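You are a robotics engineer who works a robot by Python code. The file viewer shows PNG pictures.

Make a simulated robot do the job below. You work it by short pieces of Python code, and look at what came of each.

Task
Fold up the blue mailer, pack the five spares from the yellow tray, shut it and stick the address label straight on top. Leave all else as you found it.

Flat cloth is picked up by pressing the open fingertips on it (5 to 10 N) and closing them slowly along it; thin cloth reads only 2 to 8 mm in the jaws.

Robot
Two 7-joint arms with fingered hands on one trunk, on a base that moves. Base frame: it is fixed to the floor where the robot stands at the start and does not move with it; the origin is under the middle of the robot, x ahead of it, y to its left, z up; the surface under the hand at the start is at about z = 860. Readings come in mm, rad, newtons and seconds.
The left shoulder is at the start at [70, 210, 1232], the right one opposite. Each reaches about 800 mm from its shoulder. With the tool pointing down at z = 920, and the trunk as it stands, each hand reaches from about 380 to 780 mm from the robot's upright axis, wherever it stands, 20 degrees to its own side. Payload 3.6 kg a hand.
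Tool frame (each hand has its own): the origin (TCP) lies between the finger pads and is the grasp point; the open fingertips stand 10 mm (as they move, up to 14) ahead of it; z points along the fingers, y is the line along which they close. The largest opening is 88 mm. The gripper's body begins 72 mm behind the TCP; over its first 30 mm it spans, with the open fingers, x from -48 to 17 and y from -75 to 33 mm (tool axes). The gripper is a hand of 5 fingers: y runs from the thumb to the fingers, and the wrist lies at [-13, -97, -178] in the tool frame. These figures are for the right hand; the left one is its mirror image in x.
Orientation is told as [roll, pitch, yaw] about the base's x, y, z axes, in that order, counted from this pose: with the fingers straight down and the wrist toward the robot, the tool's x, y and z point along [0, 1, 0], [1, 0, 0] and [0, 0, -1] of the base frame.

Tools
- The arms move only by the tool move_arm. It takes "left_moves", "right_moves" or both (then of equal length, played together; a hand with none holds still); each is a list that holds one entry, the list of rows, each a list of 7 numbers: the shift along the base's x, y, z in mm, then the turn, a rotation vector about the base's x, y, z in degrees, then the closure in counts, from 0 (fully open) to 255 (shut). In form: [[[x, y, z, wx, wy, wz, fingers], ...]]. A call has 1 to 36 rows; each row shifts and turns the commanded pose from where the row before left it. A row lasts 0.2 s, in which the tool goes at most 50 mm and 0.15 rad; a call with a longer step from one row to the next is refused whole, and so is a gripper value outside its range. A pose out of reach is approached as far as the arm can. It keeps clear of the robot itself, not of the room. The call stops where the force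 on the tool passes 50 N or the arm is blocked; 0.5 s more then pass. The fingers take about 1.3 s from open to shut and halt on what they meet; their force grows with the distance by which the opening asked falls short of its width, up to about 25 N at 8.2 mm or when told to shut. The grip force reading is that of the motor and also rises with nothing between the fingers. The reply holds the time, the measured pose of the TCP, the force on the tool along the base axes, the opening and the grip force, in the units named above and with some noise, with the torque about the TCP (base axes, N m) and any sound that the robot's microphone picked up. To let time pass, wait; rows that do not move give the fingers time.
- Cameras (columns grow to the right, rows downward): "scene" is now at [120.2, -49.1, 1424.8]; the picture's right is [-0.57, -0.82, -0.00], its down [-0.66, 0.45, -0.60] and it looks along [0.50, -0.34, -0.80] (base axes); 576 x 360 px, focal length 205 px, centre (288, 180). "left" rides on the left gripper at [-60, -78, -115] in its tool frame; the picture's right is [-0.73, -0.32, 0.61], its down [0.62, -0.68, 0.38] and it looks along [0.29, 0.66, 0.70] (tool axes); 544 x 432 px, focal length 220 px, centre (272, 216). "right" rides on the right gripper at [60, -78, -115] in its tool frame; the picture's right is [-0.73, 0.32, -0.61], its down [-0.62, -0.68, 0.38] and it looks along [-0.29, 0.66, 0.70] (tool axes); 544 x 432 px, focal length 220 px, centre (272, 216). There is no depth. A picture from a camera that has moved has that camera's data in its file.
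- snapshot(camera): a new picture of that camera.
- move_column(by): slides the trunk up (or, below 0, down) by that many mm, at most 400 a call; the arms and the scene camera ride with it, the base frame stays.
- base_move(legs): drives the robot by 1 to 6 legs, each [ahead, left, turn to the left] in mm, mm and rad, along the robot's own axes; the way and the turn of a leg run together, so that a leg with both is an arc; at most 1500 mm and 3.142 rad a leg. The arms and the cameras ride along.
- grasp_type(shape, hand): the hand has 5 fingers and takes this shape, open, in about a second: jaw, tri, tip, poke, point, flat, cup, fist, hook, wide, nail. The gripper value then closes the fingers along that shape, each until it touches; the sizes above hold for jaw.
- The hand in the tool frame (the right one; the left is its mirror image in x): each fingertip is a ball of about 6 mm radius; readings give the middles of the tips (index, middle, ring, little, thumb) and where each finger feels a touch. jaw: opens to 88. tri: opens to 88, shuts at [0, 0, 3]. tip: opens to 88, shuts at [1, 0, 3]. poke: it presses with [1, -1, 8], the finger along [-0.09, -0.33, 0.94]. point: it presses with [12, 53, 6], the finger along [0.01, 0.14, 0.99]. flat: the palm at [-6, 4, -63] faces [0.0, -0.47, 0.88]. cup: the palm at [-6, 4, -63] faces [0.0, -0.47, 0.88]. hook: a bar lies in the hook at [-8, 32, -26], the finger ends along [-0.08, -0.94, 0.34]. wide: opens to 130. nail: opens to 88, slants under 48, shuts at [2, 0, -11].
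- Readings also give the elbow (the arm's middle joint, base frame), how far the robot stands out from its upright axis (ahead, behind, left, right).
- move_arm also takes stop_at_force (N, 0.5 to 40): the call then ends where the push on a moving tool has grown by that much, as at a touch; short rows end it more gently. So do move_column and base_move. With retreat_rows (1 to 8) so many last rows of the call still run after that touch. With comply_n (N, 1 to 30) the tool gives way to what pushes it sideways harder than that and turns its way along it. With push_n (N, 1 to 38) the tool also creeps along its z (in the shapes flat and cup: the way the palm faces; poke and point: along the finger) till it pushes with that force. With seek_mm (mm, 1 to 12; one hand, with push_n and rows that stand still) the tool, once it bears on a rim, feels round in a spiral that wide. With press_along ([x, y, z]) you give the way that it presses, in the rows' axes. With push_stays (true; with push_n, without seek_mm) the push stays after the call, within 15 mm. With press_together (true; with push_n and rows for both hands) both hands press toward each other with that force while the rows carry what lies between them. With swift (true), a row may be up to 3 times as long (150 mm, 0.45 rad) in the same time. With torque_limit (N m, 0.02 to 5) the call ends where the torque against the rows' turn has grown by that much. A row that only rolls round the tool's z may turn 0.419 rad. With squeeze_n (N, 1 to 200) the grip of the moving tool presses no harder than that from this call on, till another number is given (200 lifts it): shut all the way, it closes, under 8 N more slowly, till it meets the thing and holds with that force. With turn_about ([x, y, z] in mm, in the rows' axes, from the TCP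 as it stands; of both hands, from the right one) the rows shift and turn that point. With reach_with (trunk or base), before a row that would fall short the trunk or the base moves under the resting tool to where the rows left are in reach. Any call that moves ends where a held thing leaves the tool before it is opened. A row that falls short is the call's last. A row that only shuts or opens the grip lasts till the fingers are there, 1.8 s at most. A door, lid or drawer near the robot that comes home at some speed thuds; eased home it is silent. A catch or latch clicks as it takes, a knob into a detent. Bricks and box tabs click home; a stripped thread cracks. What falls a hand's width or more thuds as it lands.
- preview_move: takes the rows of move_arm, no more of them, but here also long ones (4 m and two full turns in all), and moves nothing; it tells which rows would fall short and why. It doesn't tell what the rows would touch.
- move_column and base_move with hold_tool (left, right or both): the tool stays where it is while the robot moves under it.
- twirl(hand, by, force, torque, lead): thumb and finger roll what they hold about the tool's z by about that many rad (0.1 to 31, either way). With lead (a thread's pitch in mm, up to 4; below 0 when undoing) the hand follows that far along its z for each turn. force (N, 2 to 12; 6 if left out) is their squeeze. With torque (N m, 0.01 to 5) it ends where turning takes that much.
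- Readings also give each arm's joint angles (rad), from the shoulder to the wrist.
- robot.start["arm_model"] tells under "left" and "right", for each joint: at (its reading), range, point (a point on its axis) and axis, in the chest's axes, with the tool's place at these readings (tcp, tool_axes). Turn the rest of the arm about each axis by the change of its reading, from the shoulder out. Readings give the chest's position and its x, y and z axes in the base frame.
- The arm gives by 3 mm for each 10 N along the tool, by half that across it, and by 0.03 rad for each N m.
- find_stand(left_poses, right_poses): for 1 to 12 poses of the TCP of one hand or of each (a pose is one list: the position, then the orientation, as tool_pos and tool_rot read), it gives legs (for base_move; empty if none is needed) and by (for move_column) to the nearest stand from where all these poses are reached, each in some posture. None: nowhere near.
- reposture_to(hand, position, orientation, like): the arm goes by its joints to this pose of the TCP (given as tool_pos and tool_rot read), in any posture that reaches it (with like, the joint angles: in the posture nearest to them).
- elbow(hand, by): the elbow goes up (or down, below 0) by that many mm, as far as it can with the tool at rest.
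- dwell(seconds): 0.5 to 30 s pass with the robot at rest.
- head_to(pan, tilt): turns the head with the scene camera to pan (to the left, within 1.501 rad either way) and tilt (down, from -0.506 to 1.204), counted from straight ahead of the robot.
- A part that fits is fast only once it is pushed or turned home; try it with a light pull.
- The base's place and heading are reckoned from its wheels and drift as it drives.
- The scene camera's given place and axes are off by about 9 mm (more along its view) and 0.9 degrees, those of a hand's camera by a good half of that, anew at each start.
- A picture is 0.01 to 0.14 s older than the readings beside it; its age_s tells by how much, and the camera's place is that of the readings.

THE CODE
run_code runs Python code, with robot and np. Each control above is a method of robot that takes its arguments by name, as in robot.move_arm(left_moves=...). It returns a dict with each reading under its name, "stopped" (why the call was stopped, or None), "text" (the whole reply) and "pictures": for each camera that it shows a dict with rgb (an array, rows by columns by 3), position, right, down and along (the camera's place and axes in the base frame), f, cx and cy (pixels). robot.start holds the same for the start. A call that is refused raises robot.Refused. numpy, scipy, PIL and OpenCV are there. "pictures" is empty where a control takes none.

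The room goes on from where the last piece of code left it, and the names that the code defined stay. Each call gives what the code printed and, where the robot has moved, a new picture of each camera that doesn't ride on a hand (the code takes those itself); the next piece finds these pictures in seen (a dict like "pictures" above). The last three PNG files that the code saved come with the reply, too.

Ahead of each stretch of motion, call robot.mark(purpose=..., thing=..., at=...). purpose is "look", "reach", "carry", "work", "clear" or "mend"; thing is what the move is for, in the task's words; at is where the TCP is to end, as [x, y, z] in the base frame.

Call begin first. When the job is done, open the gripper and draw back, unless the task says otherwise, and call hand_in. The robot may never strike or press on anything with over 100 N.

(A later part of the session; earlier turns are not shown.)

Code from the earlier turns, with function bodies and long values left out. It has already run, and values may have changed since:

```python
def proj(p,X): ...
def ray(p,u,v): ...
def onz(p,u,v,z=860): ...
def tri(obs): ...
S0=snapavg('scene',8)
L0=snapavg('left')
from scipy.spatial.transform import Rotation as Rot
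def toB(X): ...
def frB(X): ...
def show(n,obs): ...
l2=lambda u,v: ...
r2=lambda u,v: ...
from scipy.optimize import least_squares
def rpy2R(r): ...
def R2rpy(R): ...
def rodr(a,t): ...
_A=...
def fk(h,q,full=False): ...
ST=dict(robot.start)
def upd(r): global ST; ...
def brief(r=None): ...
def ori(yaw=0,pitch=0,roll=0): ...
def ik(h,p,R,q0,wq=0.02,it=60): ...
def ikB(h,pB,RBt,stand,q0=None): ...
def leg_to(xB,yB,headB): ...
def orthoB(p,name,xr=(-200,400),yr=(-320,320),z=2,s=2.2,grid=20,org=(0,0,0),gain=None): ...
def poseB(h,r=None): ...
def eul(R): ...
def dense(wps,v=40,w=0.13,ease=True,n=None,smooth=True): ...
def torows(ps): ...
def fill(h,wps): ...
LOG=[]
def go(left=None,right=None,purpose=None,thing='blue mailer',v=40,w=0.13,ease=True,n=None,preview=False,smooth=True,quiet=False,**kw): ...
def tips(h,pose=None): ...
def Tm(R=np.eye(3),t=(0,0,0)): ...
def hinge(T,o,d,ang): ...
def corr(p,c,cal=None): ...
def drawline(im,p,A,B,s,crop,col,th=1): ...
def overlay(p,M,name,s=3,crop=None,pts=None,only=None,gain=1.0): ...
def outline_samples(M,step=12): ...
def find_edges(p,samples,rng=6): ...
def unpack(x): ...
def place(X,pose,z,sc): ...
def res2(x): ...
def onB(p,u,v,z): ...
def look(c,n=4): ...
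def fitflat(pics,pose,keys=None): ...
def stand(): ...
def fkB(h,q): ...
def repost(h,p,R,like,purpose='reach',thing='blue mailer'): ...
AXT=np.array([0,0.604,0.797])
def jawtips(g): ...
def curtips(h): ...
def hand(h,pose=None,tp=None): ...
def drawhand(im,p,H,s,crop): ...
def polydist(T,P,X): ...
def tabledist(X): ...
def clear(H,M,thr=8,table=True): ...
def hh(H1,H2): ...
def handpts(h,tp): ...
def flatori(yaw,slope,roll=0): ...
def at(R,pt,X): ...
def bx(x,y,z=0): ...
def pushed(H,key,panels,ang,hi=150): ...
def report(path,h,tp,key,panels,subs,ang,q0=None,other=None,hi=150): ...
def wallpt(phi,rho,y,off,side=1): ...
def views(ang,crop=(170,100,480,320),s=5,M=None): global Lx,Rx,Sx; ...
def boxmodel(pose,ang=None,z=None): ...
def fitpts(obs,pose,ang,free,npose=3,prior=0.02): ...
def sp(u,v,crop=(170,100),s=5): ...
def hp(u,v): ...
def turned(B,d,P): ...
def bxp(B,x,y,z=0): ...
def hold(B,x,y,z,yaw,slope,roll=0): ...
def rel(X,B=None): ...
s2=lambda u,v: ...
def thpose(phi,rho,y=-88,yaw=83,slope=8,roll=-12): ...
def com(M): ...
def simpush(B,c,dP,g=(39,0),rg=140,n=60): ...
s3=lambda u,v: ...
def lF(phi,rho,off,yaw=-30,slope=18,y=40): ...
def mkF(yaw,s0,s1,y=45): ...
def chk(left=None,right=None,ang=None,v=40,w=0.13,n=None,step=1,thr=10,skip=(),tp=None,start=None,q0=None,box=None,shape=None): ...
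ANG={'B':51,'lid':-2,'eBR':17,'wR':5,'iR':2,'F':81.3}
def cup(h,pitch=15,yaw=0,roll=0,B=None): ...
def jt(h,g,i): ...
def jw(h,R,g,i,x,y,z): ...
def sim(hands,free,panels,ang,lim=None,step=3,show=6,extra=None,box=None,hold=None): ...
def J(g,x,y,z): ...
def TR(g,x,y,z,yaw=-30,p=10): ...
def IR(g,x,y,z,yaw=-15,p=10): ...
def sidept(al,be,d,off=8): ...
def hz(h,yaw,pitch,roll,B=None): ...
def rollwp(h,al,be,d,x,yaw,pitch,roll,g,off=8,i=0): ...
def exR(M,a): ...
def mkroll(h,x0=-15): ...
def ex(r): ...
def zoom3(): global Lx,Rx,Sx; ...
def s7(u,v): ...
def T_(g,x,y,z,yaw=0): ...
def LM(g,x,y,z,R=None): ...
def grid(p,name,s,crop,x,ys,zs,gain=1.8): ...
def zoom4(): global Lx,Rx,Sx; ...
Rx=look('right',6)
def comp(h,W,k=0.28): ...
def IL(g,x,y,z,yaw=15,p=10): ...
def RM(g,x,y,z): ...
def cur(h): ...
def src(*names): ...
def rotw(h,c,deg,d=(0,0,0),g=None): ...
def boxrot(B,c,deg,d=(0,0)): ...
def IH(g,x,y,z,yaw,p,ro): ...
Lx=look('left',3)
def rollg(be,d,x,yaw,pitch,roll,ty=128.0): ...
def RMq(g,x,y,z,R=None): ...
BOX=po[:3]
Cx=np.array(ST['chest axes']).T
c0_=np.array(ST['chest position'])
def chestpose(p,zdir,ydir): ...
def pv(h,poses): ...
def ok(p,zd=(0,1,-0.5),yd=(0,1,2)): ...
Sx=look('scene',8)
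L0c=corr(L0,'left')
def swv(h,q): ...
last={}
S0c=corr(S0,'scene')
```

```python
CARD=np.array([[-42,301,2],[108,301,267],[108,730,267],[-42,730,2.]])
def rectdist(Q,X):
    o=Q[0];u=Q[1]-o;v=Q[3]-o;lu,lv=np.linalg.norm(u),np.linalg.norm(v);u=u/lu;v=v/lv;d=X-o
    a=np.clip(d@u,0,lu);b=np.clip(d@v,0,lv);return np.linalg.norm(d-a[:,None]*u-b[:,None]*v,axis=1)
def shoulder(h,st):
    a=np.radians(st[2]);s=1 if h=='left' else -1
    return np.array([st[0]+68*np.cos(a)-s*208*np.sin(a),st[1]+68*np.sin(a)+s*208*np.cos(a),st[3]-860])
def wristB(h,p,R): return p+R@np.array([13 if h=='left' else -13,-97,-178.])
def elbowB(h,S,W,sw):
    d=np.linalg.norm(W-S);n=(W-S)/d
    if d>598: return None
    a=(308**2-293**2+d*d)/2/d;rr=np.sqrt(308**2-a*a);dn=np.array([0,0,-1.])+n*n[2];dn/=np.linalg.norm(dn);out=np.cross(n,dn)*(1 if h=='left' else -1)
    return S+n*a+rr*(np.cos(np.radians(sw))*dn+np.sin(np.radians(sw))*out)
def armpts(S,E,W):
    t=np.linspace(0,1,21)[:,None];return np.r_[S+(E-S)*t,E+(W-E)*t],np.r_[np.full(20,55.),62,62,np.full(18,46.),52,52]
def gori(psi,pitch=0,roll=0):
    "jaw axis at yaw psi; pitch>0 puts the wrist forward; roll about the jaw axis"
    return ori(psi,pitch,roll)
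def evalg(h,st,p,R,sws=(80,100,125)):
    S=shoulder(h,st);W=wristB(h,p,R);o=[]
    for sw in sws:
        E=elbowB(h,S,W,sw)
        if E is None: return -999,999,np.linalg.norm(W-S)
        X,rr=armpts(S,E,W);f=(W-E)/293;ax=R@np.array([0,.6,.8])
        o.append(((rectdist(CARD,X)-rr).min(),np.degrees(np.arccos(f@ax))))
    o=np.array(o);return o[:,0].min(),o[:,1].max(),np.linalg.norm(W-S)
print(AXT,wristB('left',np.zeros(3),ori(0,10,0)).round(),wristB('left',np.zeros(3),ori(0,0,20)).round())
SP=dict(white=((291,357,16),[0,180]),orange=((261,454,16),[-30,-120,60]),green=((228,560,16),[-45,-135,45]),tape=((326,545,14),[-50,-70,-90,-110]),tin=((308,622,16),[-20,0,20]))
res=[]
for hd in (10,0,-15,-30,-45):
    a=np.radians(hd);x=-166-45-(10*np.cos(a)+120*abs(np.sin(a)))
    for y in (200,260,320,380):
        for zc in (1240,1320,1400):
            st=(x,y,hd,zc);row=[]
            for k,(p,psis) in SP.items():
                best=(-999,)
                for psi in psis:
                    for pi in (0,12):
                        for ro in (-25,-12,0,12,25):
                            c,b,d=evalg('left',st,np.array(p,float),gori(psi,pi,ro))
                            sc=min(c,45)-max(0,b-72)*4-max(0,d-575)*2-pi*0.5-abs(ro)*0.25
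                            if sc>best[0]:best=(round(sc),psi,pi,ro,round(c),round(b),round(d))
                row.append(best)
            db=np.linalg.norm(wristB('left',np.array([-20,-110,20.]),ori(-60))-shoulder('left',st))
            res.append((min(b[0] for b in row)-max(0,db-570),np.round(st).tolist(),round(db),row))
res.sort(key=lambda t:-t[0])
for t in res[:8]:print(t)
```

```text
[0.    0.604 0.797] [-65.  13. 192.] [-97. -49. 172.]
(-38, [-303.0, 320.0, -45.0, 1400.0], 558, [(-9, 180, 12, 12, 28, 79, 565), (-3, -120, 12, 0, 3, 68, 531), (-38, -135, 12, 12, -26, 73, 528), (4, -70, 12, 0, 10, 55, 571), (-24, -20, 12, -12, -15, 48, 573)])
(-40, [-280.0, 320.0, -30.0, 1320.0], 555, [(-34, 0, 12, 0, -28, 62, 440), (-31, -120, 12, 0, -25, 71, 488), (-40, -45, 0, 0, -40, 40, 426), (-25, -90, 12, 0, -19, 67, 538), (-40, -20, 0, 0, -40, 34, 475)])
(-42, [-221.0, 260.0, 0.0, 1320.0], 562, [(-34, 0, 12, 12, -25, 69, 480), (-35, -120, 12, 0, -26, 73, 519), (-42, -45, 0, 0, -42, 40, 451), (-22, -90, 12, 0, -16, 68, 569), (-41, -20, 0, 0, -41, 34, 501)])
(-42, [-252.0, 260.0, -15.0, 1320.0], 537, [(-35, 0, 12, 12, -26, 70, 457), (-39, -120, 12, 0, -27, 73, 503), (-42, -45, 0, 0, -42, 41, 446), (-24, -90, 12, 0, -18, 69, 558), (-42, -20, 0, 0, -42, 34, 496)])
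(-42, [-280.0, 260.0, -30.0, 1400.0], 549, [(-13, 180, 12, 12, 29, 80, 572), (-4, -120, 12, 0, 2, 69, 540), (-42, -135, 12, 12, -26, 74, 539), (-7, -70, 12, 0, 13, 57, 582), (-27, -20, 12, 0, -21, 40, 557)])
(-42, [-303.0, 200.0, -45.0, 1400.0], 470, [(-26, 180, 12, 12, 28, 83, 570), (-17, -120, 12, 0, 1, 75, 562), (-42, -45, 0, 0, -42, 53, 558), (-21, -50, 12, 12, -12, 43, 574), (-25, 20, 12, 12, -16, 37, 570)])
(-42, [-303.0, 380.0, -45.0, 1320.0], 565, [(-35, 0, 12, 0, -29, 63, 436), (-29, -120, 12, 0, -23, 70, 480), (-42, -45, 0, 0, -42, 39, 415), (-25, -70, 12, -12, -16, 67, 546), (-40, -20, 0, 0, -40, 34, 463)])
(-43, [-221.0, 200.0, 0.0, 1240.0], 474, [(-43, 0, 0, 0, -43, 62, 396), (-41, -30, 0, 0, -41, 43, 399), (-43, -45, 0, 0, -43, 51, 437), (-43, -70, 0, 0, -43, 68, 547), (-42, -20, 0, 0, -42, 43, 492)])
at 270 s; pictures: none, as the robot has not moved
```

```python
SP=dict(white=((291,357,16),[0]),orange=((261,454,16),[60,150]),green=((228,560,16),[45,135]),tape=((326,545,14),[60,90,120]),tin=((308,622,16),[10,30,45]))
res=[]
for hd in (0,15,30,45):
    a=np.radians(hd);x=-166-45-(10*np.cos(a)+120*abs(np.sin(a)))
    for y in (240,300,360,420):
        for zc in (1240,1320,1400):
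            st=(x,y,hd,zc);row=[]
            for k,(p,psis) in SP.items():
                best=(-999,)
                for psi in psis:
                    for pi in (-10,0,12):
                        for ro in (-12,0,12,25,38):
                            c,b,d=evalg('right',st,np.array(p,float),gori(psi,pi,ro),(80,100,115))
                            sc=min(c,45)-max(0,b-72)*4-max(0,d-575)*2-abs(pi)*0.7-abs(ro)*0.25
                            if sc>best[0]:best=(round(sc),psi,pi,ro,round(c),round(b),round(d))
                row.append(best)
            res.append((min(b[0] for b in row),np.round(st).tolist(),shoulder('right',st).round().tolist(),row))
res.sort(key=lambda t:-t[0])
for t in res[:14]:print(t)
```

```text
(22, [-303.0, 300.0, 45.0, 1240.0], [-108.0, 201.0, 380.0], [(42, 0, 0, 12, 55, 62, 373), (45, 60, 0, 0, 61, 44, 413), (39, 45, 0, 25, 53, 33, 451), (45, 60, 0, 0, 53, 41, 507), (22, 30, 0, 38, 31, 22, 529)])
(21, [-303.0, 420.0, 45.0, 1400.0], [-108.0, 321.0, 540.0], [(36, 0, 0, 25, 43, 16, 479), (27, 150, 0, -12, 32, 73, 565), (24, 135, 0, 0, 24, 64, 568), (21, 60, 0, 0, 21, 23, 544), (23, 45, 12, 0, 31, 36, 565)])
(20, [-303.0, 240.0, 45.0, 1240.0], [-108.0, 141.0, 380.0], [(42, 0, 0, 12, 58, 65, 395), (45, 60, 0, 0, 64, 44, 440), (42, 135, 0, -12, 45, 56, 544), (45, 60, 0, 0, 58, 40, 539), (20, 10, 0, 38, 29, 30, 538)])
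(18, [-303.0, 360.0, 45.0, 1400.0], [-108.0, 261.0, 540.0], [(39, 0, 0, 25, 56, 23, 476), (40, 150, 0, -12, 43, 70, 574), (24, 135, 12, 0, 32, 59, 574), (28, 60, 0, 0, 28, 22, 562), (18, 45, 0, 0, 18, 24, 572)])
(16, [-280.0, 360.0, 30.0, 1240.0], [-117.0, 214.0, 380.0], [(42, 0, 0, 12, 53, 60, 377), (45, 60, 0, 0, 57, 43, 416), (39, 45, 0, 25, 47, 33, 452), (45, 60, 0, 0, 47, 41, 508), (16, 10, 0, 38, 25, 31, 501)])
(15, [-280.0, 300.0, 30.0, 1240.0], [-117.0, 154.0, 380.0], [(42, 0, 0, 12, 57, 64, 396), (45, 60, 0, 0, 61, 44, 441), (39, 45, 0, 25, 47, 32, 483), (45, 60, 0, 0, 52, 40, 539), (15, 10, 0, 38, 25, 29, 536)])
(15, [-280.0, 420.0, 30.0, 1400.0], [-117.0, 274.0, 540.0], [(39, 0, 0, 25, 53, 21, 482), (36, 60, 0, 25, 42, 41, 550), (22, 135, 12, 0, 31, 59, 574), (23, 60, 0, 0, 23, 23, 564), (15, 45, 0, 0, 15, 23, 571)])
(10, [-303.0, 360.0, 45.0, 1240.0], [-108.0, 261.0, 380.0], [(42, 0, 0, 12, 49, 57, 361), (45, 60, 0, 0, 53, 43, 394), (39, 45, 0, 25, 46, 33, 424), (38, 60, -10, 0, 54, 30, 466), (10, 10, 0, 38, 20, 32, 470)])
(7, [-252.0, 360.0, 15.0, 1240.0], [-132.0, 177.0, 380.0], [(42, 0, 0, 12, 53, 61, 401), (45, 60, 0, 0, 54, 43, 443), (36, 45, 0, 38, 51, 26, 498), (40, 60, 0, 0, 40, 39, 538), (7, 10, 0, 38, 16, 28, 533)])
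(7, [-252.0, 420.0, 15.0, 1240.0], [-132.0, 237.0, 380.0], [(42, 0, 0, 12, 48, 57, 385), (45, 60, 0, 0, 48, 43, 421), (36, 45, 0, 38, 48, 28, 474), (38, 60, -10, 0, 50, 29, 495), (7, 10, 0, 38, 16, 29, 500)])
(5, [-280.0, 420.0, 30.0, 1240.0], [-117.0, 274.0, 380.0], [(42, 0, 0, 12, 46, 55, 367), (45, 60, 0, 0, 47, 43, 398), (36, 45, 0, 38, 52, 29, 449), (38, 60, -10, 0, 50, 29, 469), (5, 10, 0, 38, 15, 30, 471)])
(-3, [-303.0, 360.0, 45.0, 1320.0], [-108.0, 261.0, 460.0], [(41, 0, 0, 12, 44, 47, 409), (42, 60, 0, 12, 59, 34, 462), (26, 45, 0, 38, 36, 23, 492), (34, 60, 0, 0, 34, 32, 516), (-3, 45, 0, 0, -3, 37, 527)])
(-4, [-303.0, 420.0, 45.0, 1240.0], [-108.0, 321.0, 380.0], [(39, 0, 0, 25, 61, 36, 370), (42, 60, 0, 12, 58, 44, 412), (35, 45, 0, 38, 44, 31, 430), (29, 60, -10, 0, 36, 30, 448), (-4, 10, 0, 38, 6, 30, 445)])
(-4, [-303.0, 420.0, 45.0, 1320.0], [-108.0, 321.0, 460.0], [(39, 0, 0, 25, 53, 26, 420), (39, 60, 0, 25, 55, 46, 489), (11, 135, 0, -12, 14, 55, 495), (19, 60, 0, 0, 19, 32, 497), (-4, 45, 12, 0, 5, 47, 522)])
at 270 s; pictures: none, as the robot has not moved
```

```python
def chestT(st): return Rot.from_euler('z',st[2],degrees=True).as_matrix(),np.array([st[0],st[1],st[3]-860.])
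def ik2(h,p,R,st,sw=95,q0=None,wsw=0.15):
    Z,c=chestT(st);pc=Z.T@(np.array(p,float)-c);Rc=Z.T@R;m=_A[h];lo=m['rng'][:,0]+0.03;hi=m['rng'][:,1]-0.03;mid=(lo+hi)/2;half=(hi-lo)/2
    def f(q):
        pp,RR,P,AX=fk(h,q,True);S=P[1];E=P[3];W=P[5];n=(W-S)/np.linalg.norm(W-S);e=(E-S)-n*((E-S)@n);dn=np.array([0,0,-1.])+n*n[2];dn/=np.linalg.norm(dn);out=np.cross(n,dn)*(1 if h=='left' else -1)
        s=np.arctan2(e@out,e@dn)
        return np.r_[(pp-pc)/20,Rot.from_matrix(RR@Rc.T).as_rotvec()*10,wsw*(s-np.radians(sw)),0.25*np.maximum(0,np.abs(q-mid)-half+0.25)/0.25]
    s=least_squares(f,np.clip(ST[h+'_joint angles'] if q0 is None else q0,lo+1e-3,hi-1e-3),bounds=(lo,hi),max_nfev=40);q=s.x
    pp,RR,P,AX=fk(h,q,True);mg=half+0.03-np.abs(q-mid)
    return q,np.linalg.norm(pp-pc)+100*np.linalg.norm(Rot.from_matrix(RR@Rc.T).as_rotvec()),(mg.min(),int(mg.argmin())+1),P@Z.T+c
def armclear(P,M=None):
    X,rr=armpts(P[1],P[3],P[5]);o={'card':round((rectdist(CARD,X)-rr).min())}
    if M: o['box']=round(min((polydist(*M[k],X)[0]-rr).min() for k in('lid','flap','wL','wR')))
    return o
qn=np.array([1.3,0.7,-1.6,1.5,1.0,-0.8,0.])
AO={**ANG,'wR':0,'lid':-4}
for st in [(-252,340,15,1240),(-280,330,30,1240),(-303,300,45,1240)]:
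  print('stand',st)
  for Bx in [(190,10,0),(150,-50,0)]:
    M=boxmodel(Bx,AO);o=[]
    for (dx,dy) in((-30,-60),(-30,60),(35,-60)):
        for psi in(0,-40):
            q,e,mg,P=ik2('right',(Bx[0]+dx,Bx[1]+dy,20),ori(psi),st,q0=qn);o.append((psi,round(e),round(mg[0],2),mg[1],int(swv('right',q)[0])))
    print('  box',Bx,o)
  M=boxmodel((190,10,0),AO)
  for k,p,psi,ro in(('white',(291,357,16),0,12),('orange',(261,454,16),60,0),('green',(228,560,16),45,25),('tape',(326,545,14),60,0),('tin',(308,622,16),30,35),('tin',(308,622,16),65,10)):
    q,e,mg,P=ik2('right',p,ori(psi,0,ro),st,q0=qn);print('  ',k,round(e),round(mg[0],2),mg[1],int(swv('right',q)[0]),armclear(P,M),P[3].round().tolist(),q.round(1).tolist())
```

```text
stand (-252, 340, 15, 1240)
  box (190, 10, 0) [(0, 0, np.float64(0.27), 3, 109), (-40, 0, np.float64(0.28), 3, 112), (0, 0, np.float64(0.17), 4, 114), (-40, 5, np.float64(0.03), 6, 114), (0, 0, np.float64(0.28), 3, 110), (-40, 0, np.float64(0.28), 3, 112)]
  box (150, -50, 0) [(0, 0, np.float64(0.34), 3, 111), (-40, 0, np.float64(0.27), 3, 110), (0, 0, np.float64(0.18), 4, 117), (-40, 1, np.float64(0.1), 4, 134), (0, 0, np.float64(0.27), 3, 105), (-40, 0, np.float64(0.28), 3, 110)]
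   white 0 0.34 6 94 {'card': 57, 'box': 69} [140.0, 41.0, 295.0] [1.2, 0.7, -1.8, 1.8, 0.5, -1.1, 1.8]
   orange 0 0.76 6 94 {'card': 58, 'box': 68} [158.0, 98.0, 299.0] [1.3, 0.5, -1.8, 1.6, 0.9, -0.7, 0.6]
   green 0 0.71 2 94 {'card': 40, 'box': 81} [160.0, 168.0, 286.0] [1.3, 0.3, -1.8, 1.4, 1.1, -0.4, 1.0]
   tape 0 0.56 2 94 {'card': 39, 'box': 99} [157.0, 214.0, 293.0] [1.3, 0.2, -1.8, 1.0, 1.3, -0.6, 0.2]
   tin 0 0.44 2 94 {'card': 1, 'box': 110} [141.0, 247.0, 272.0] [1.2, 0.0, -1.8, 0.8, 1.6, -0.3, 0.7]
   tin 1 0.19 2 89 {'card': -47, 'box': 171} [110.0, 318.0, 282.0] [1.2, -0.2, -1.7, 0.4, 1.9, -0.7, -0.4]
stand (-280, 330, 30, 1240)
  box (190, 10, 0) [(0, 0, np.float64(0.28), 2, 119), (-40, 0, np.float64(0.27), 3, 109), (0, 0, np.float64(0.17), 4, 118), (-40, 0, np.float64(0.12), 4, 146), (0, 0, np.float64(0.33), 3, 107), (-40, 0, np.float64(0.27), 3, 107)]
  box (150, -50, 0) [(0, 0, np.float64(0.25), 2, 135), (-40, 0, np.float64(0.26), 2, 126), (0, 0, np.float64(0.21), 4, 126), (-40, 0, np.float64(0.1), 4, 124), (0, 0, np.float64(0.26), 2, 112), (-40, 0, np.float64(0.3), 2, 106)]
   white 0 0.33 6 94 {'card': 57, 'box': 69} [142.0, 41.0, 295.0] [1.1, 1.1, -1.6, 1.9, 0.4, -1.1, 1.8]
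   orange 0 0.74 6 95 {'card': 61, 'box': 64} [167.0, 97.0, 299.0] [1.2, 0.9, -1.7, 1.7, 0.9, -0.7, 0.7]
   green 0 0.83 3 94 {'card': 48, 'box': 66} [175.0, 165.0, 287.0] [1.2, 0.6, -1.7, 1.6, 1.0, -0.5, 1.1]
   tape 0 0.81 6 95 {'card': 56, 'box': 82} [178.0, 204.0, 295.0] [1.3, 0.5, -1.7, 1.2, 1.2, -0.6, 0.4]
   tin 0 0.82 2 94 {'card': 25, 'box': 85} [167.0, 234.0, 274.0] [1.2, 0.4, -1.7, 1.1, 1.2, -0.3, 1.1]
   tin 0 0.66 2 94 {'card': -7, 'box': 120} [159.0, 284.0, 290.0] [1.3, 0.3, -1.7, 0.8, 1.8, -0.6, -0.1]
stand (-303, 300, 45, 1240)
  box (190, 10, 0) [(0, 0, np.float64(0.24), 2, 148), (-40, 0, np.float64(0.25), 2, 135), (0, 0, np.float64(0.18), 4, 127), (-40, 0, np.float64(0.12), 4, 143), (0, 0, np.float64(0.25), 2, 128), (-40, 0, np.float64(0.26), 2, 115)]
  box (150, -50, 0) [(0, 1, np.float64(0.04), 2, 142), (-40, 0, np.float64(0.24), 2, 155), (0, 0, np.float64(0.23), 4, 152), (-40, 0, np.float64(0.11), 4, 137), (0, 0, np.float64(0.21), 2, 142), (-40, 0, np.float64(0.25), 2, 136)]
   white 0 0.34 6 95 {'card': 57, 'box': 69} [143.0, 42.0, 298.0] [0.5, 1.3, -1.1, 2.0, 0.4, -1.1, 1.9]
   orange 0 0.7 4 95 {'card': 62, 'box': 62} [170.0, 96.0, 299.0] [0.9, 1.2, -1.4, 1.8, 0.8, -0.7, 0.7]
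   green 0 0.88 4 94 {'card': 53, 'box': 58} [183.0, 164.0, 287.0] [1.1, 0.9, -1.6, 1.6, 0.9, -0.5, 1.2]
   tape 0 0.8 6 94 {'card': 58, 'box': 74} [188.0, 200.0, 296.0] [1.2, 0.8, -1.6, 1.3, 1.1, -0.6, 0.4]
   tin 0 0.98 3 94 {'card': 29, 'box': 74} [180.0, 229.0, 275.0] [1.1, 0.7, -1.6, 1.2, 1.1, -0.3, 1.2]
   tin 0 0.84 6 94 {'card': 5, 'box': 104} [178.0, 274.0, 291.0] [1.2, 0.6, -1.6, 1.0, 1.7, -0.6, -0.0]
at 270 s; pictures: none, as the robot has not moved
```

```python
def chB(p,st=None):
    Z,c=chestT(st or stand());return Z@np.array([p[0],p[1],0.])+[c[0],c[1],p[2]]
Rf=ori(BOX[2],0)
Wf=[(bx(-85,105,112),poseB('right')[1],110),(bx(-78,30,112),ori(BOX[2]+6,0),110),(bx(-76,5,80),Rf,115),(bx(-75.8,5,46),Rf,150)]
chk(right=Wf,tp={'right':jawtips},thr=12,v=28)
_=go(right=Wf,preview=True)
pl,Rl=poseB('left');hd=stand()[2]
Wl=[(pl+[0,0,4],Rl,150),(bx(-14,120,70),Rl,120),(bx(-40,150,120),ori(hd-102,0),110),(chB((360,250,115)),ori(hd-85,0),110),(chB((255,330,90)),ori(hd-70,0),110)]
chk(left=Wl,start={'left':cur('left'),'right':Wf[-1]},tp={'left':jawtips},thr=12,v=40)
_=go(left=Wl,preview=True)
```

```text
9 rows
0  r [-84, 113, 82] ik0/0.41 {'eFL': ('middle', 3), 'L': ('middle', -2), 'sL': ('middle', -4), 'iL': ('middle', -1)} (9, 'palm', 'ring')
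1  r [-84, 112, 94] ik0/0.41 {'L': ('middle', 9), 'sL': ('middle', 7), 'iL': ('middle', 8)} (13, 'palm', 'middle')
2  r [-85, 106, 111] ik0/0.41 {} (24, 'palm', 'middle')
3  r [-84, 89, 112] ik0/0.39 {} (30, 'index', 'middle')
4  r [-81, 60, 112] ik0/0.37 {} (39, 'index', 'index')
5  r [-78, 33, 112] ik0/0.36 {} (59, 'index', 'index')
6  r [-77, 13, 99] ik0/0.35 {} (74, 'index', 'index')
7  r [-76, 5, 74] ik0/0.34 {} (76, 'middle', 'index')
8  r [-76, 5, 55] ik0/0.34 {} (72, 'middle', 'index')
9  r [-76, 5, 46] ik0/0.35 {} (71, 'middle', 'index')
7 rows; every row is in reach
right fingertips at the last pose, as now bent (base frame): [[268.0, -499.0, 890.0], [269.0, -513.0, 891.0], [275.0, -526.0, 892.0], [281.0, -537.0, 902.0], [209.0, -520.0, 892.0]]
18 rows
0  l [-12, 120, 21] ik0/0.64 {'eFL': ('index', -2), 'eBL': ('ring', 1), 'L': ('thumb', -2), 'sL': ('palm', -4), 'iL': ('middle', -6)} (72, 'middle', 'index')
1  l [-12, 120, 21] ik0/0.65 {'eFL': ('index', 1), 'eBL': ('ring', 4), 'L': ('palm', 0), 'sL': ('palm', -4), 'iL': ('index', -6)} (71, 'middle', 'index')
2  l [-12, 120, 22] ik0/0.65 {'eFL': ('index', 6), 'eBL': ('palm', 8), 'L': ('palm', 1), 'sL': ('palm', -4), 'iL': ('palm', -4)} (68, 'middle', 'index')
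3  l [-12, 120, 24] ik0/0.65 {'eFL': ('palm', 10), 'eBL': ('palm', 9), 'L': ('palm', 2), 'sL': ('palm', -2), 'iL': ('palm', -2)} (64, 'middle', 'index')
4  l [-13, 120, 45] ik0/0.65 {'iL': ('index', 12)} (60, 'middle', 'index')
5  l [-16, 121, 81] ik0/0.59 {} (63, 'middle', 'index')
6  l [-25, 131, 106] ik0/0.49 {} (71, 'middle', 'palm')
7  l [-37, 146, 119] ik0/0.43 {} (83, 'middle', 'palm')
8  l [-50, 166, 120] ik0/0.44 {} (92, 'index', 'cam')
9  l [-63, 195, 119] ik0/0.46 {} (103, 'index', 'cam')
10  l [-77, 231, 118] ik0/0.47 {} (123, 'middle', 'cam')
11  l [-93, 271, 117] ik0/0.46 {} (151, 'middle', 'cam')
12  l [-110, 311, 115] ik0/0.45 {} (185, 'middle', 'cam')
13  l [-128, 348, 112] ik0/0.38 {} (217, 'middle', 'cam')
14  l [-148, 379, 110] ik0/0.31 {} (247, 'middle', 'cam')
15  l [-171, 408, 104] ik0/0.24 {} (276, 'middle', 'cam')
16  l [-195, 436, 96] ik0/0.20 {} (306, 'middle', 'cam')
17  l [-214, 457, 89] ik0/0.17 {} (329, 'middle', 'cam')
18  l [-223, 466, 86] ik0/0.16 {} (340, 'middle', 'cam')
18 rows; every row is in reach
left fingertips at the last pose, as now bent (base frame): [[-18.0, -115.0, 948.0], [-2.0, -107.0, 949.0], [10.0, -102.0, 951.0], [21.0, -98.0, 961.0], [-18.0, -96.0, 951.0]]
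at 270 s; pictures: scene
```

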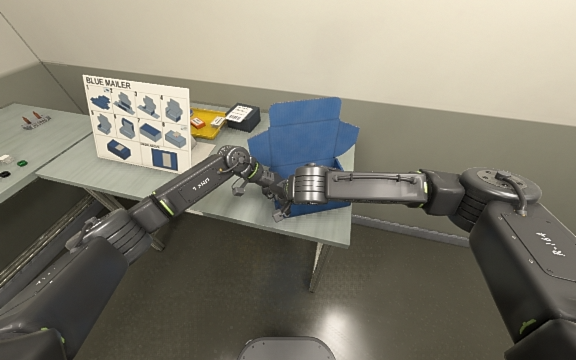

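```python
Wf[-1]=(bx(-75.8,5,46),Rf,190)
r=go(right=comp('right',Wf,0.38),purpose='reach',v=30)
print(np.array([rel(t) for t in tips('right')]).round(1));print(np.array([rel(t) for t in tips('left')]).round(1))
views(ANG)
```

```text
t 272.2 stopped None
left B [-76.8 -25.8  24.8] rot [ 0.002 -0.009 -1.439] F [ 1.  -0.4 -0.4] gap 9.6 gf 25.2 q [ 0.92  0.45 -1.05  1.36 -1.72  1.13  2.33]
right B [ -83.6 -158.1   45.2] rot [0.013 0.045 0.253] F [-0.2 -0.  -0.2] gap 23.9 gf 0.1 q [ 1.19  0.71 -1.58  1.95  0.64 -1.16  1.2 ]
 err right [ -1.5  -0.9 -17.1] [-0.5  2.6  0. ]
['left_touch: [[-8.3, 9.2, 2.8], [9.3, 7.6, 0.7], [22.8, 6.4, -0.5], [35.6, 5.7, -10.1], [-0.7, -1.2, 0.7]]', "right joints allow a turn about the tool's z of: [1.92, -2.269]"]
[[-63.3   9.2  37.6]
 [-61.1  -4.2  38.6]
 [-59.7 -18.9  40. ]
 [-57.3 -32.6  50.8]
 [-90.6   5.2  41.4]]
[[-21.1 109.4  17.8]
 [ -3.8 107.   19.9]
 [ 11.5 106.4  21.4]
 [ 23.1 105.2  32. ]
 [-11.7 123.9  20.8]]
at 272 s; pictures: scene, a.png, b.png, c.png
```

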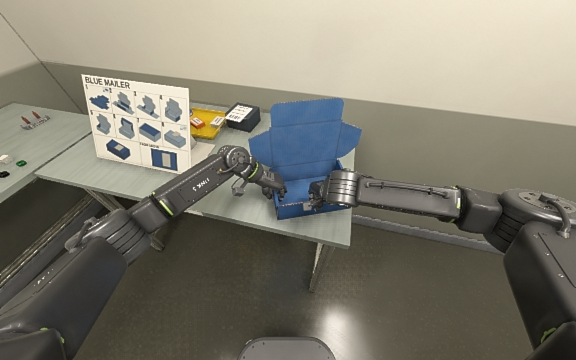

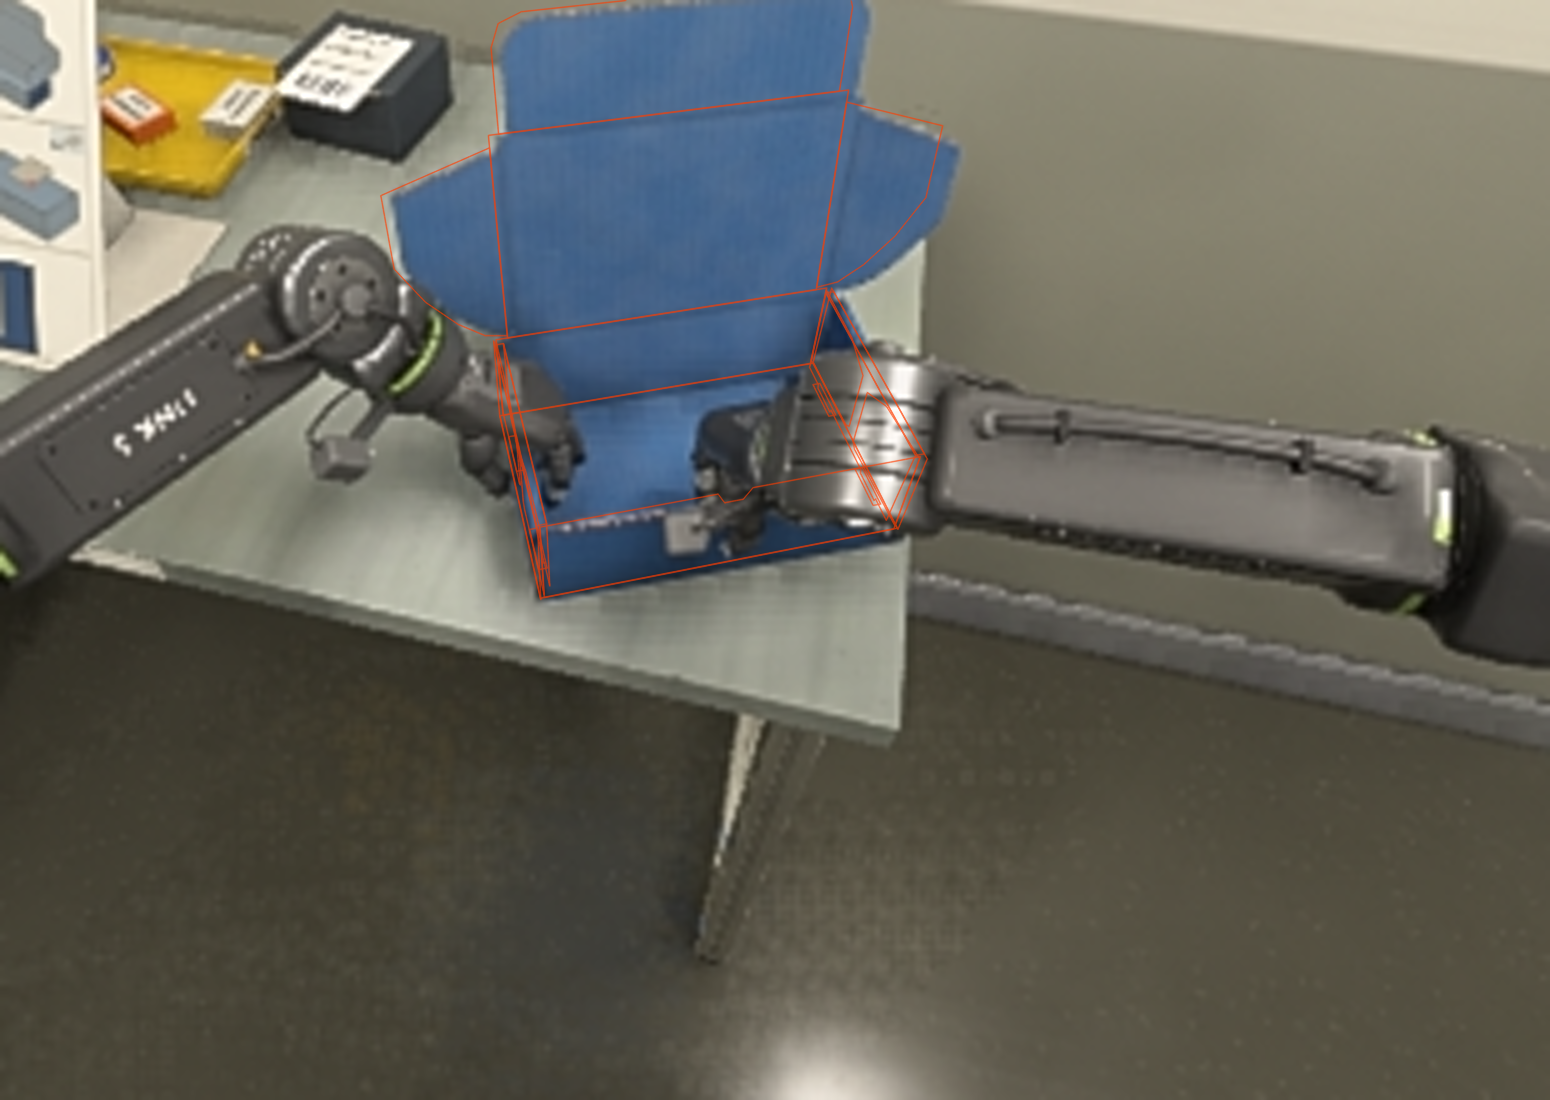

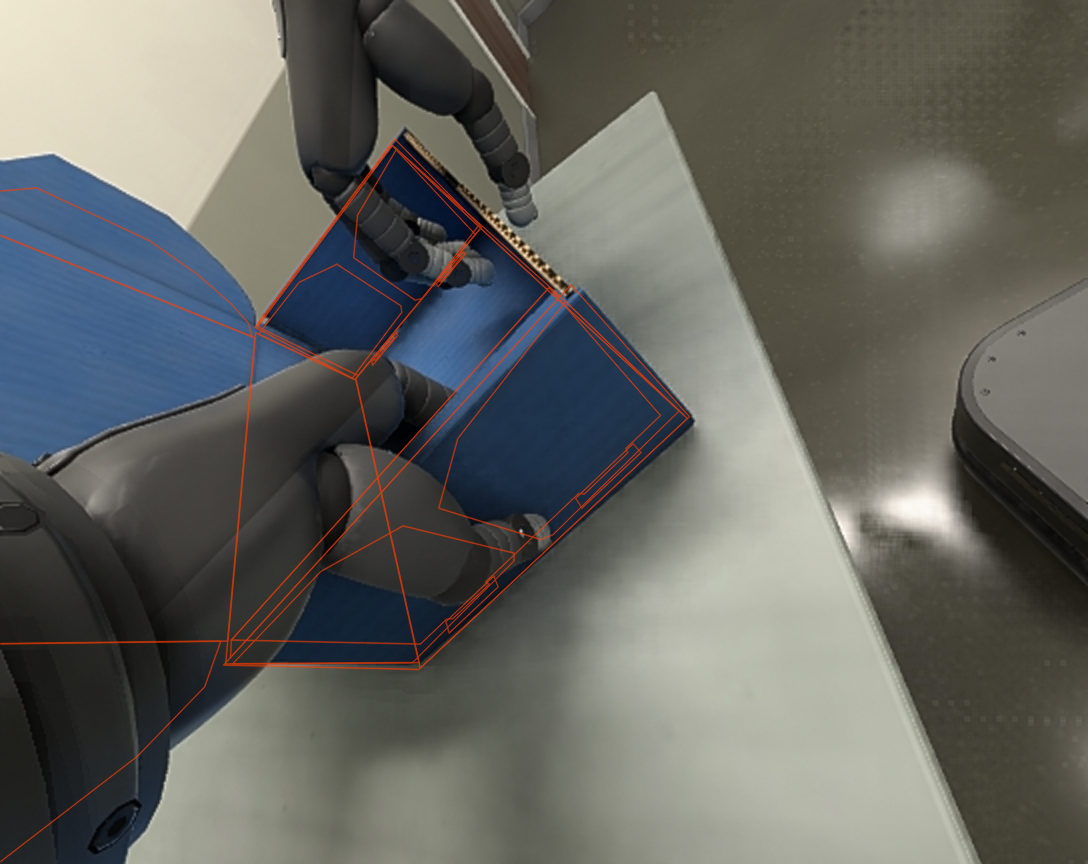

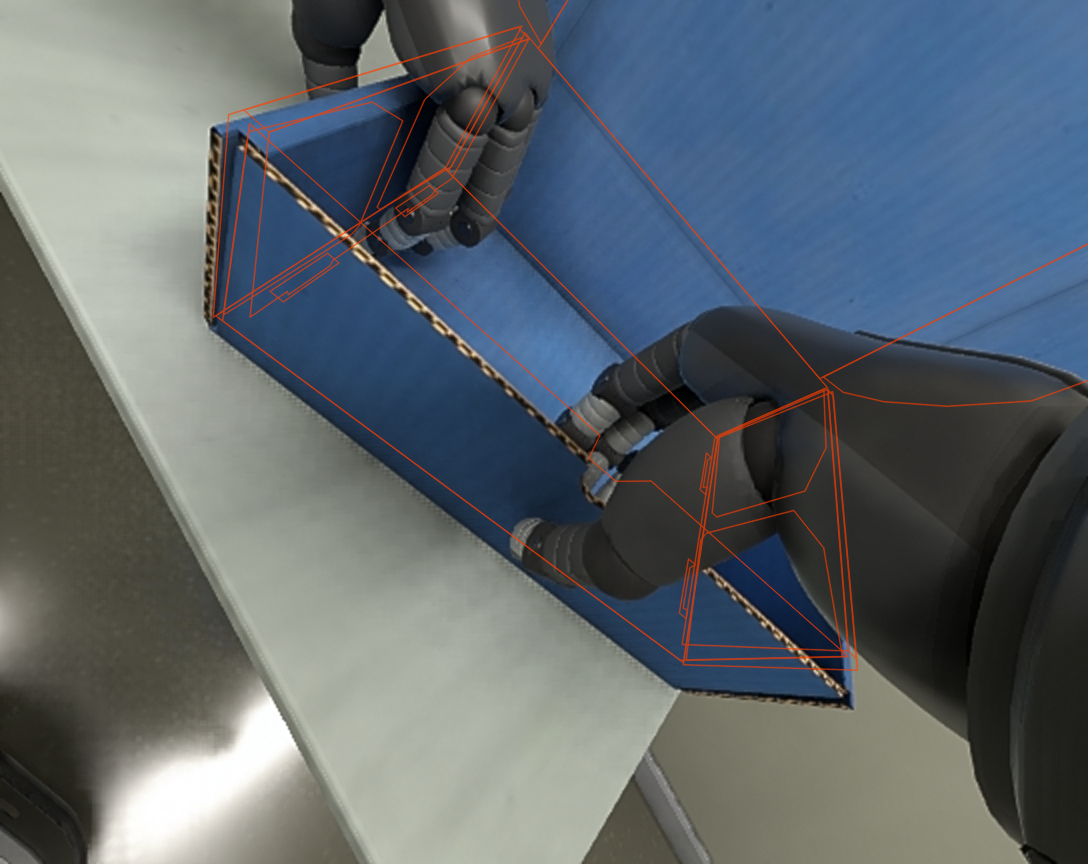

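```python
pr,Rr=poseB('right');pl,Rl=poseB('left');hd=stand()[2]
dR=bx(-4,0,0)-bx(0,0,0)
Rsq=ori(25,0)
r=go(left=[(pl+[0,0,3],Rl,165),(bx(-14,119,70),Rl,130),(bx(-30,135,116),ori(hd-105,0),120)],right=[(pr+dR,Rsq,255)],purpose='reach',v=30,squeeze_n=18)
if not r['stopped']:
    pr,Rr=poseB('right')
    r=go(left=[(chB((360,250,115)),ori(hd-85,0),110),(chB((255,330,90)),ori(hd-70,0),110)],right=[(pr+[0,4,2],ori(hd,0),255)],purpose='carry',v=45)
views(None)
```

```text
t 275.3 stopped None
left B [-102.9  -20.   121.5] rot [ 1.000e-03  3.000e-03 -1.803e+00] F [0.7 0.2 0.3] gap 46.4 gf 0.1 q [ 1.21  0.53 -1.23  1.43 -1.36  1.32  2.11]
right B [ -89.2 -160.7   46.8] rot [-0.004 -0.002  0.228] F [-0.5 -1.  -1. ] gap 0.0 gf 18.0 q [ 1.19  0.72 -1.61  2.    0.56 -1.19  1.28]
 err left [-2.8  0.1  1.7] [ 0.2 -0.1  0.2]
 err right [-2.  -0.7  1.6] [-0.2 -0.2  0.4]
['right_touch: [[2.9, 2.1, 3.1], [-9.2, 1.3, 3.3], [-22.3, -0.7, -1.0], [-35.0, -2.9, -10.3], [-0.7, -1.8, 1.6]]', "left joints allow a turn about the tool's z of: [0.698, -0.698]", "right joints allow a turn about the tool's z of: [1.571, -2.618]"]
t 278.8 stopped None
left B [-416.5  188.7   87.9] rot [-0.005 -0.003 -1.201] F [-0.2 -0.6 -0.5] gap 49.9 gf 0.0 q [ 1.    1.94 -1.56  2.32 -1.07  0.7   1.88]
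right B [ -88.9 -156.2   48.5] rot [-0.002  0.005  0.019] F [-0.6  0.6 -0.2] gap 0.0 gf 18.1 q [ 1.27  0.65 -1.7   1.99  0.56 -1.33  1.54]
 err left [ 0.4  0.6 -2.1] [-0.3  0.1 -0.3]
 err right [ 0.4  0.5 -0.3] [-0.2  0.3 -0.4]
['right_touch: [[5.5, 3.3, 3.7], [-7.9, 1.2, 3.4], [-23.4, -0.8, -1.7], [-34.0, -3.1, -10.6], [0.7, -0.3, 2.3]]', "left joints allow a turn about the tool's z of: [1.047, -0.349]", "right joints allow a turn about the tool's z of: [1.92, -1.047]"]
at 279 s; pictures: scene, a.png, b.png, c.png
```

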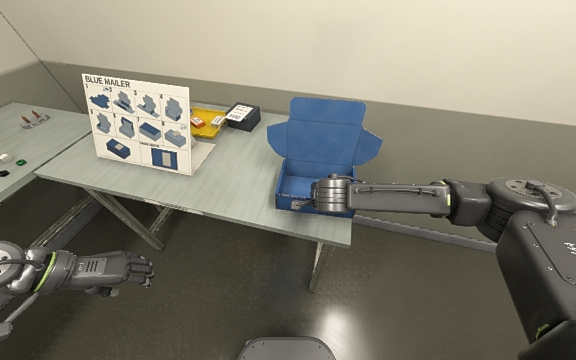

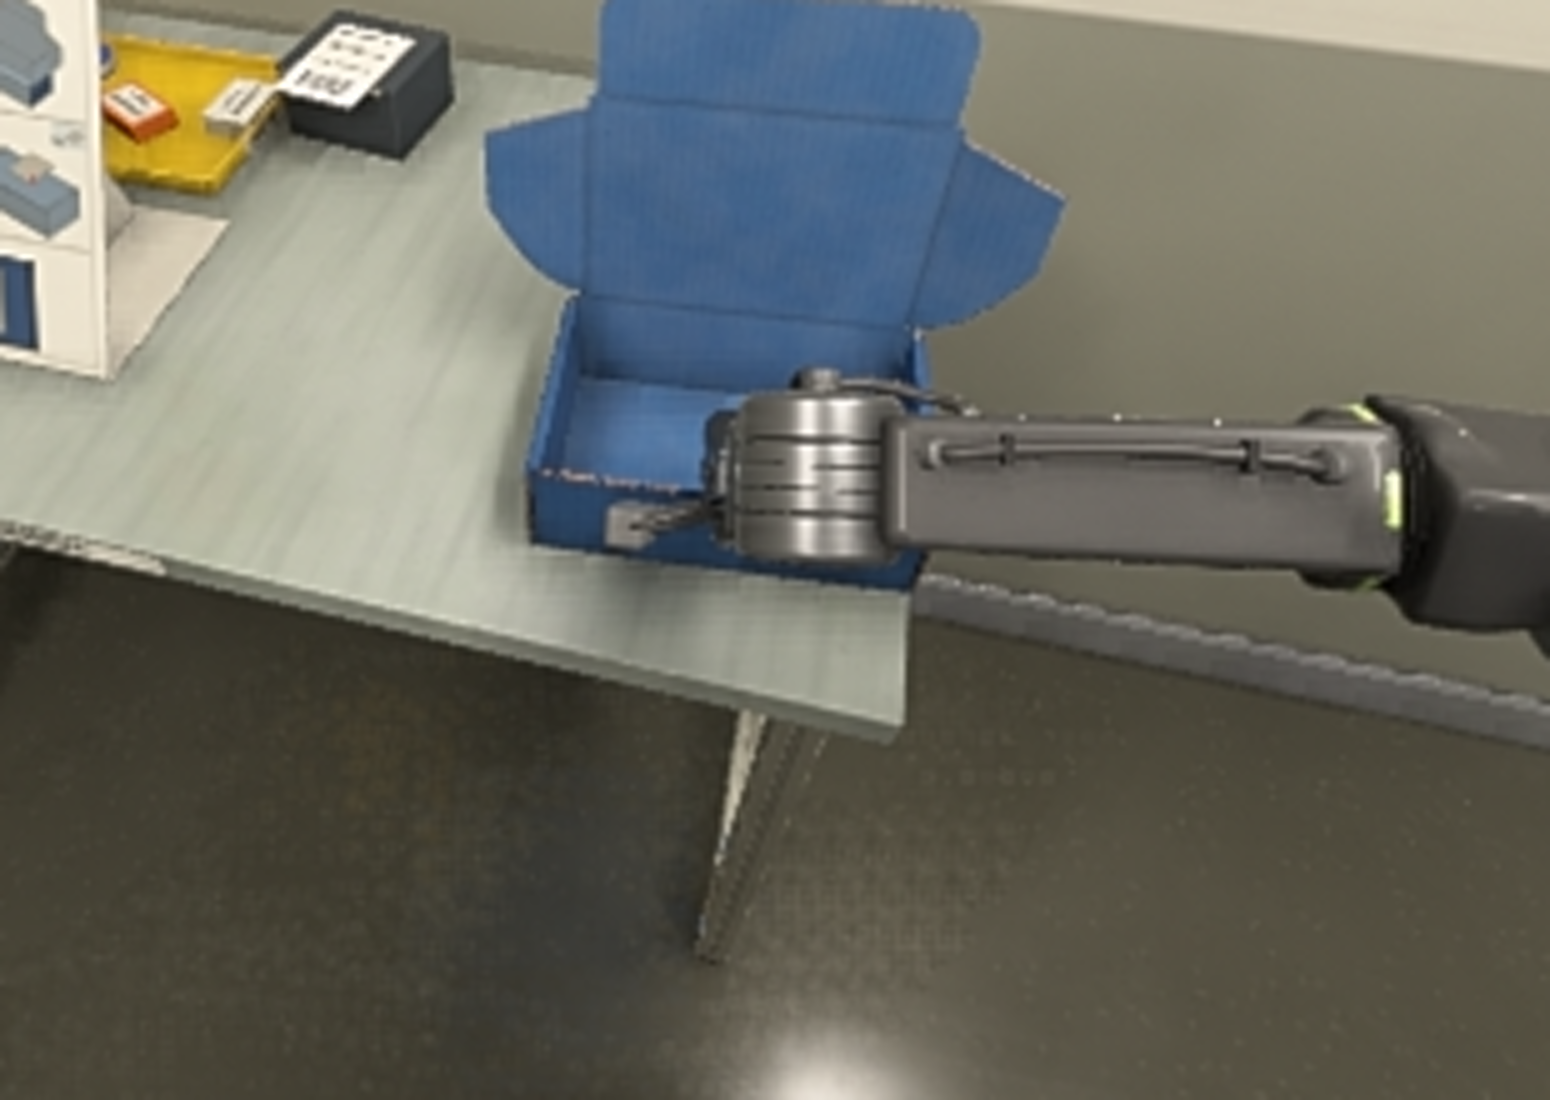

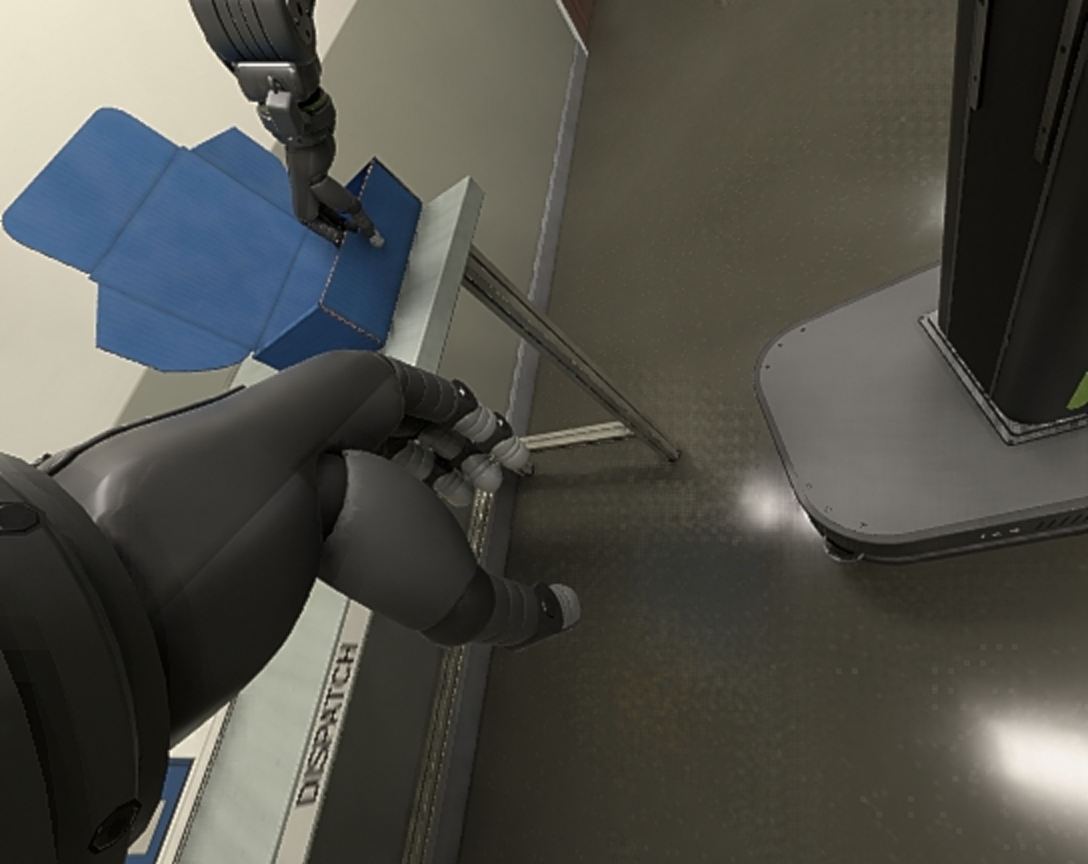

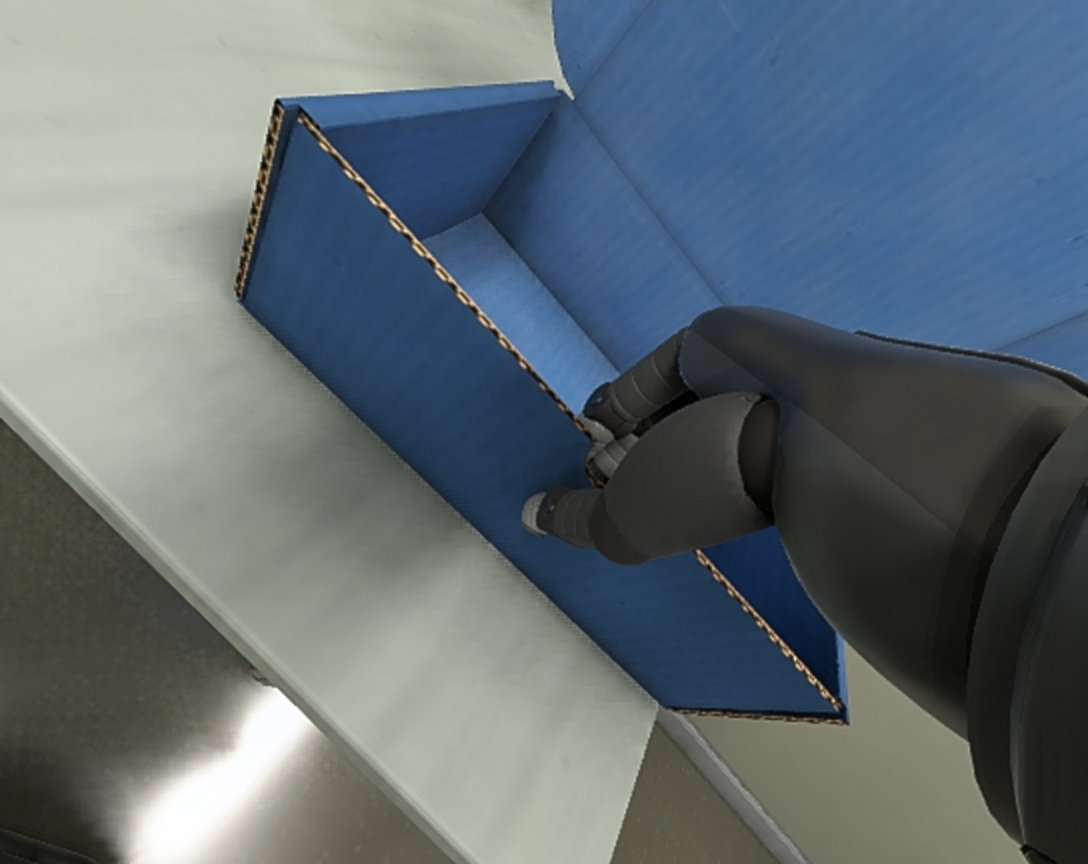

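```python
obs=[(Sx,'lid',1,sp(590,97)),(Sx,'lid',2,sp(962,129)),(Sx,'base',2,sp(910,590)),(Sx,'base',3,sp(534,543)),
(Rx,'base',3,hp(241,298)),(Rx,'base',2,hp(661,707)),(Lx,'base',3,hp(383,346)),(Lx,'base',2,hp(421,203))]
po,an=fitpts(obs,[-12,-148,6],ANG,['lid']);BOX=po[:3];ANG.update(an)
Cx=np.array(ST['chest axes']).T;c0_=np.array(ST['chest position'])
ch=lambda X:(Cx.T@(X-c0_)+[0,0,c0_[2]]).round(0)
X,e=tri([(Lx,*hp(809,486)),(Sx,*(np.array([248.,346])))]);print('screw',ch(X),e)
for z in (150,200,250):
    print(z,'col',[ch(onz(Lx,*hp(u,v),z))[:2].tolist() for u,v in((940,322),(995,405),(1050,420))],'base',[ch(onz(Lx,*hp(u,v),z))[:2].tolist() for u,v in((756,378),(812,515),(880,540),(1085,498),(940,265))])
print('leg',onB(Lx,*hp(676,459),-860).round(),'rear leg',onB(Lx,*hp(528,473),-860).round())
for z in(-750,-700,-650,-600):print(z,'rail',onB(Lx,*hp(480,520),z).round(),onB(Lx,*hp(418,850),z).round(),'side',onB(Lx,*hp(620,428),z).round())
```

```text
pose [ -12.  -150.9    5.4    0.     0.     0. ] {'B': 87.5, 'lid': -4.0, 'eBR': 90.0, 'wR': 5.0, 'iR': 92.0, 'F': 92.0, 'eBL': 90.0, 'eFR': 90.0, 'R': 90.0, 'sR': 88.0, 'eFL': 90.0, 'L': 90.5, 'sL': 88.0, 'iL': 91.0} res [0.4 1.5 0.6 0.1 0.6 1.5 1.6 1.6]
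screw [189. 151. 384.] [5.410730298740156, 5.410730298740125]
150 col [[-96.0, -160.0], [-90.0, 22.0], [-133.0, 70.0]] base [[219.0, -195.0], [216.0, 125.0], [136.0, 191.0], [-110.0, 190.0], [-147.0, -279.0]]
200 col [[-82.0, -131.0], [-76.0, 42.0], [-116.0, 87.0]] base [[216.0, -163.0], [214.0, 139.0], [137.0, 202.0], [-95.0, 201.0], [-130.0, -243.0]]
250 col [[-67.0, -101.0], [-62.0, 61.0], [-100.0, 104.0]] base [[213.0, -132.0], [211.0, 154.0], [139.0, 212.0], [-80.0, 211.0], [-113.0, -206.0]]
leg [ -93. -221. -860.] rear leg [ 421. -228. -860.]
-750 rail [ 492.  -42. -750.] [ 491.  763. -750.] side [  21. -283. -750.]
-700 rail [ 440.  -28. -700.] [ 438.  735. -700.] side [  -7. -257. -700.]
-650 rail [ 387.  -14. -650.] [ 386.  706. -650.] side [ -36. -231. -650.]
-600 rail [ 334.   -1. -600.] [ 333.  678. -600.] side [ -64. -205. -600.]
at 279 s; pictures: none, as the robot has not moved
```

```python
st0=stand();Z,c=chestT(st0);bc=Z.T@(np.array([BOX[0],BOX[1],0])-c);byaw=BOX[2]-st0[2]
hd=-byaw;Zt=Rot.from_euler('z',hd,degrees=True).as_matrix();ax=np.array([205,-65,0])-Zt@bc
leg=leg_to(ax[0],ax[1],hd);print(ax.round(),hd,leg)
robot.mark(purpose='carry',thing='blue mailer',at=[float(x) for x in frB([130,-61,48])])
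r=upd(robot.base_move(legs=[leg]));brief(r);ex(r);print(stand())
Z,c=chestT(stand());b=Z@bc+c;BOX=[float(b[0]),float(b[1]),float(byaw+stand()[2])];print(BOX)
views(ANG,crop=(130,80,440,300))
```

```text
[-375.  -52.  369.] 8.43448570806575 [240.86403378909887, 97.33371450263667, -0.09346595167714997]
t 281.6 stopped None
left B [-164.7  308.4   88.1] rot [-0.008 -0.003 -1.296] F [ 0.1 -0.5  0.7] gap 49.9 gf 0.1 q [ 1.    1.94 -1.56  2.32 -1.07  0.7   1.88]
right B [128.  -65.4  48.6] rot [ 0.     0.002 -0.076] F [-0.  -0.3  0.2] gap 0.0 gf 17.8 q [ 1.27  0.65 -1.7   1.99  0.56 -1.33  1.54]
['right_touch: [[3.7, 2.6, 2.9], [-9.6, 0.7, 2.5], [-21.0, -0.9, -1.3], -, [-2.6, -1.5, 1.7]]']
(np.float64(-372.8366533804469), np.float64(-53.145459787911456), np.float64(8.174703875058073), np.float64(1228.7))
[206.61381179940742, -68.4752630367309, -0.2597818330076773]
at 282 s; pictures: scene, a.png, b.png, c.png
```

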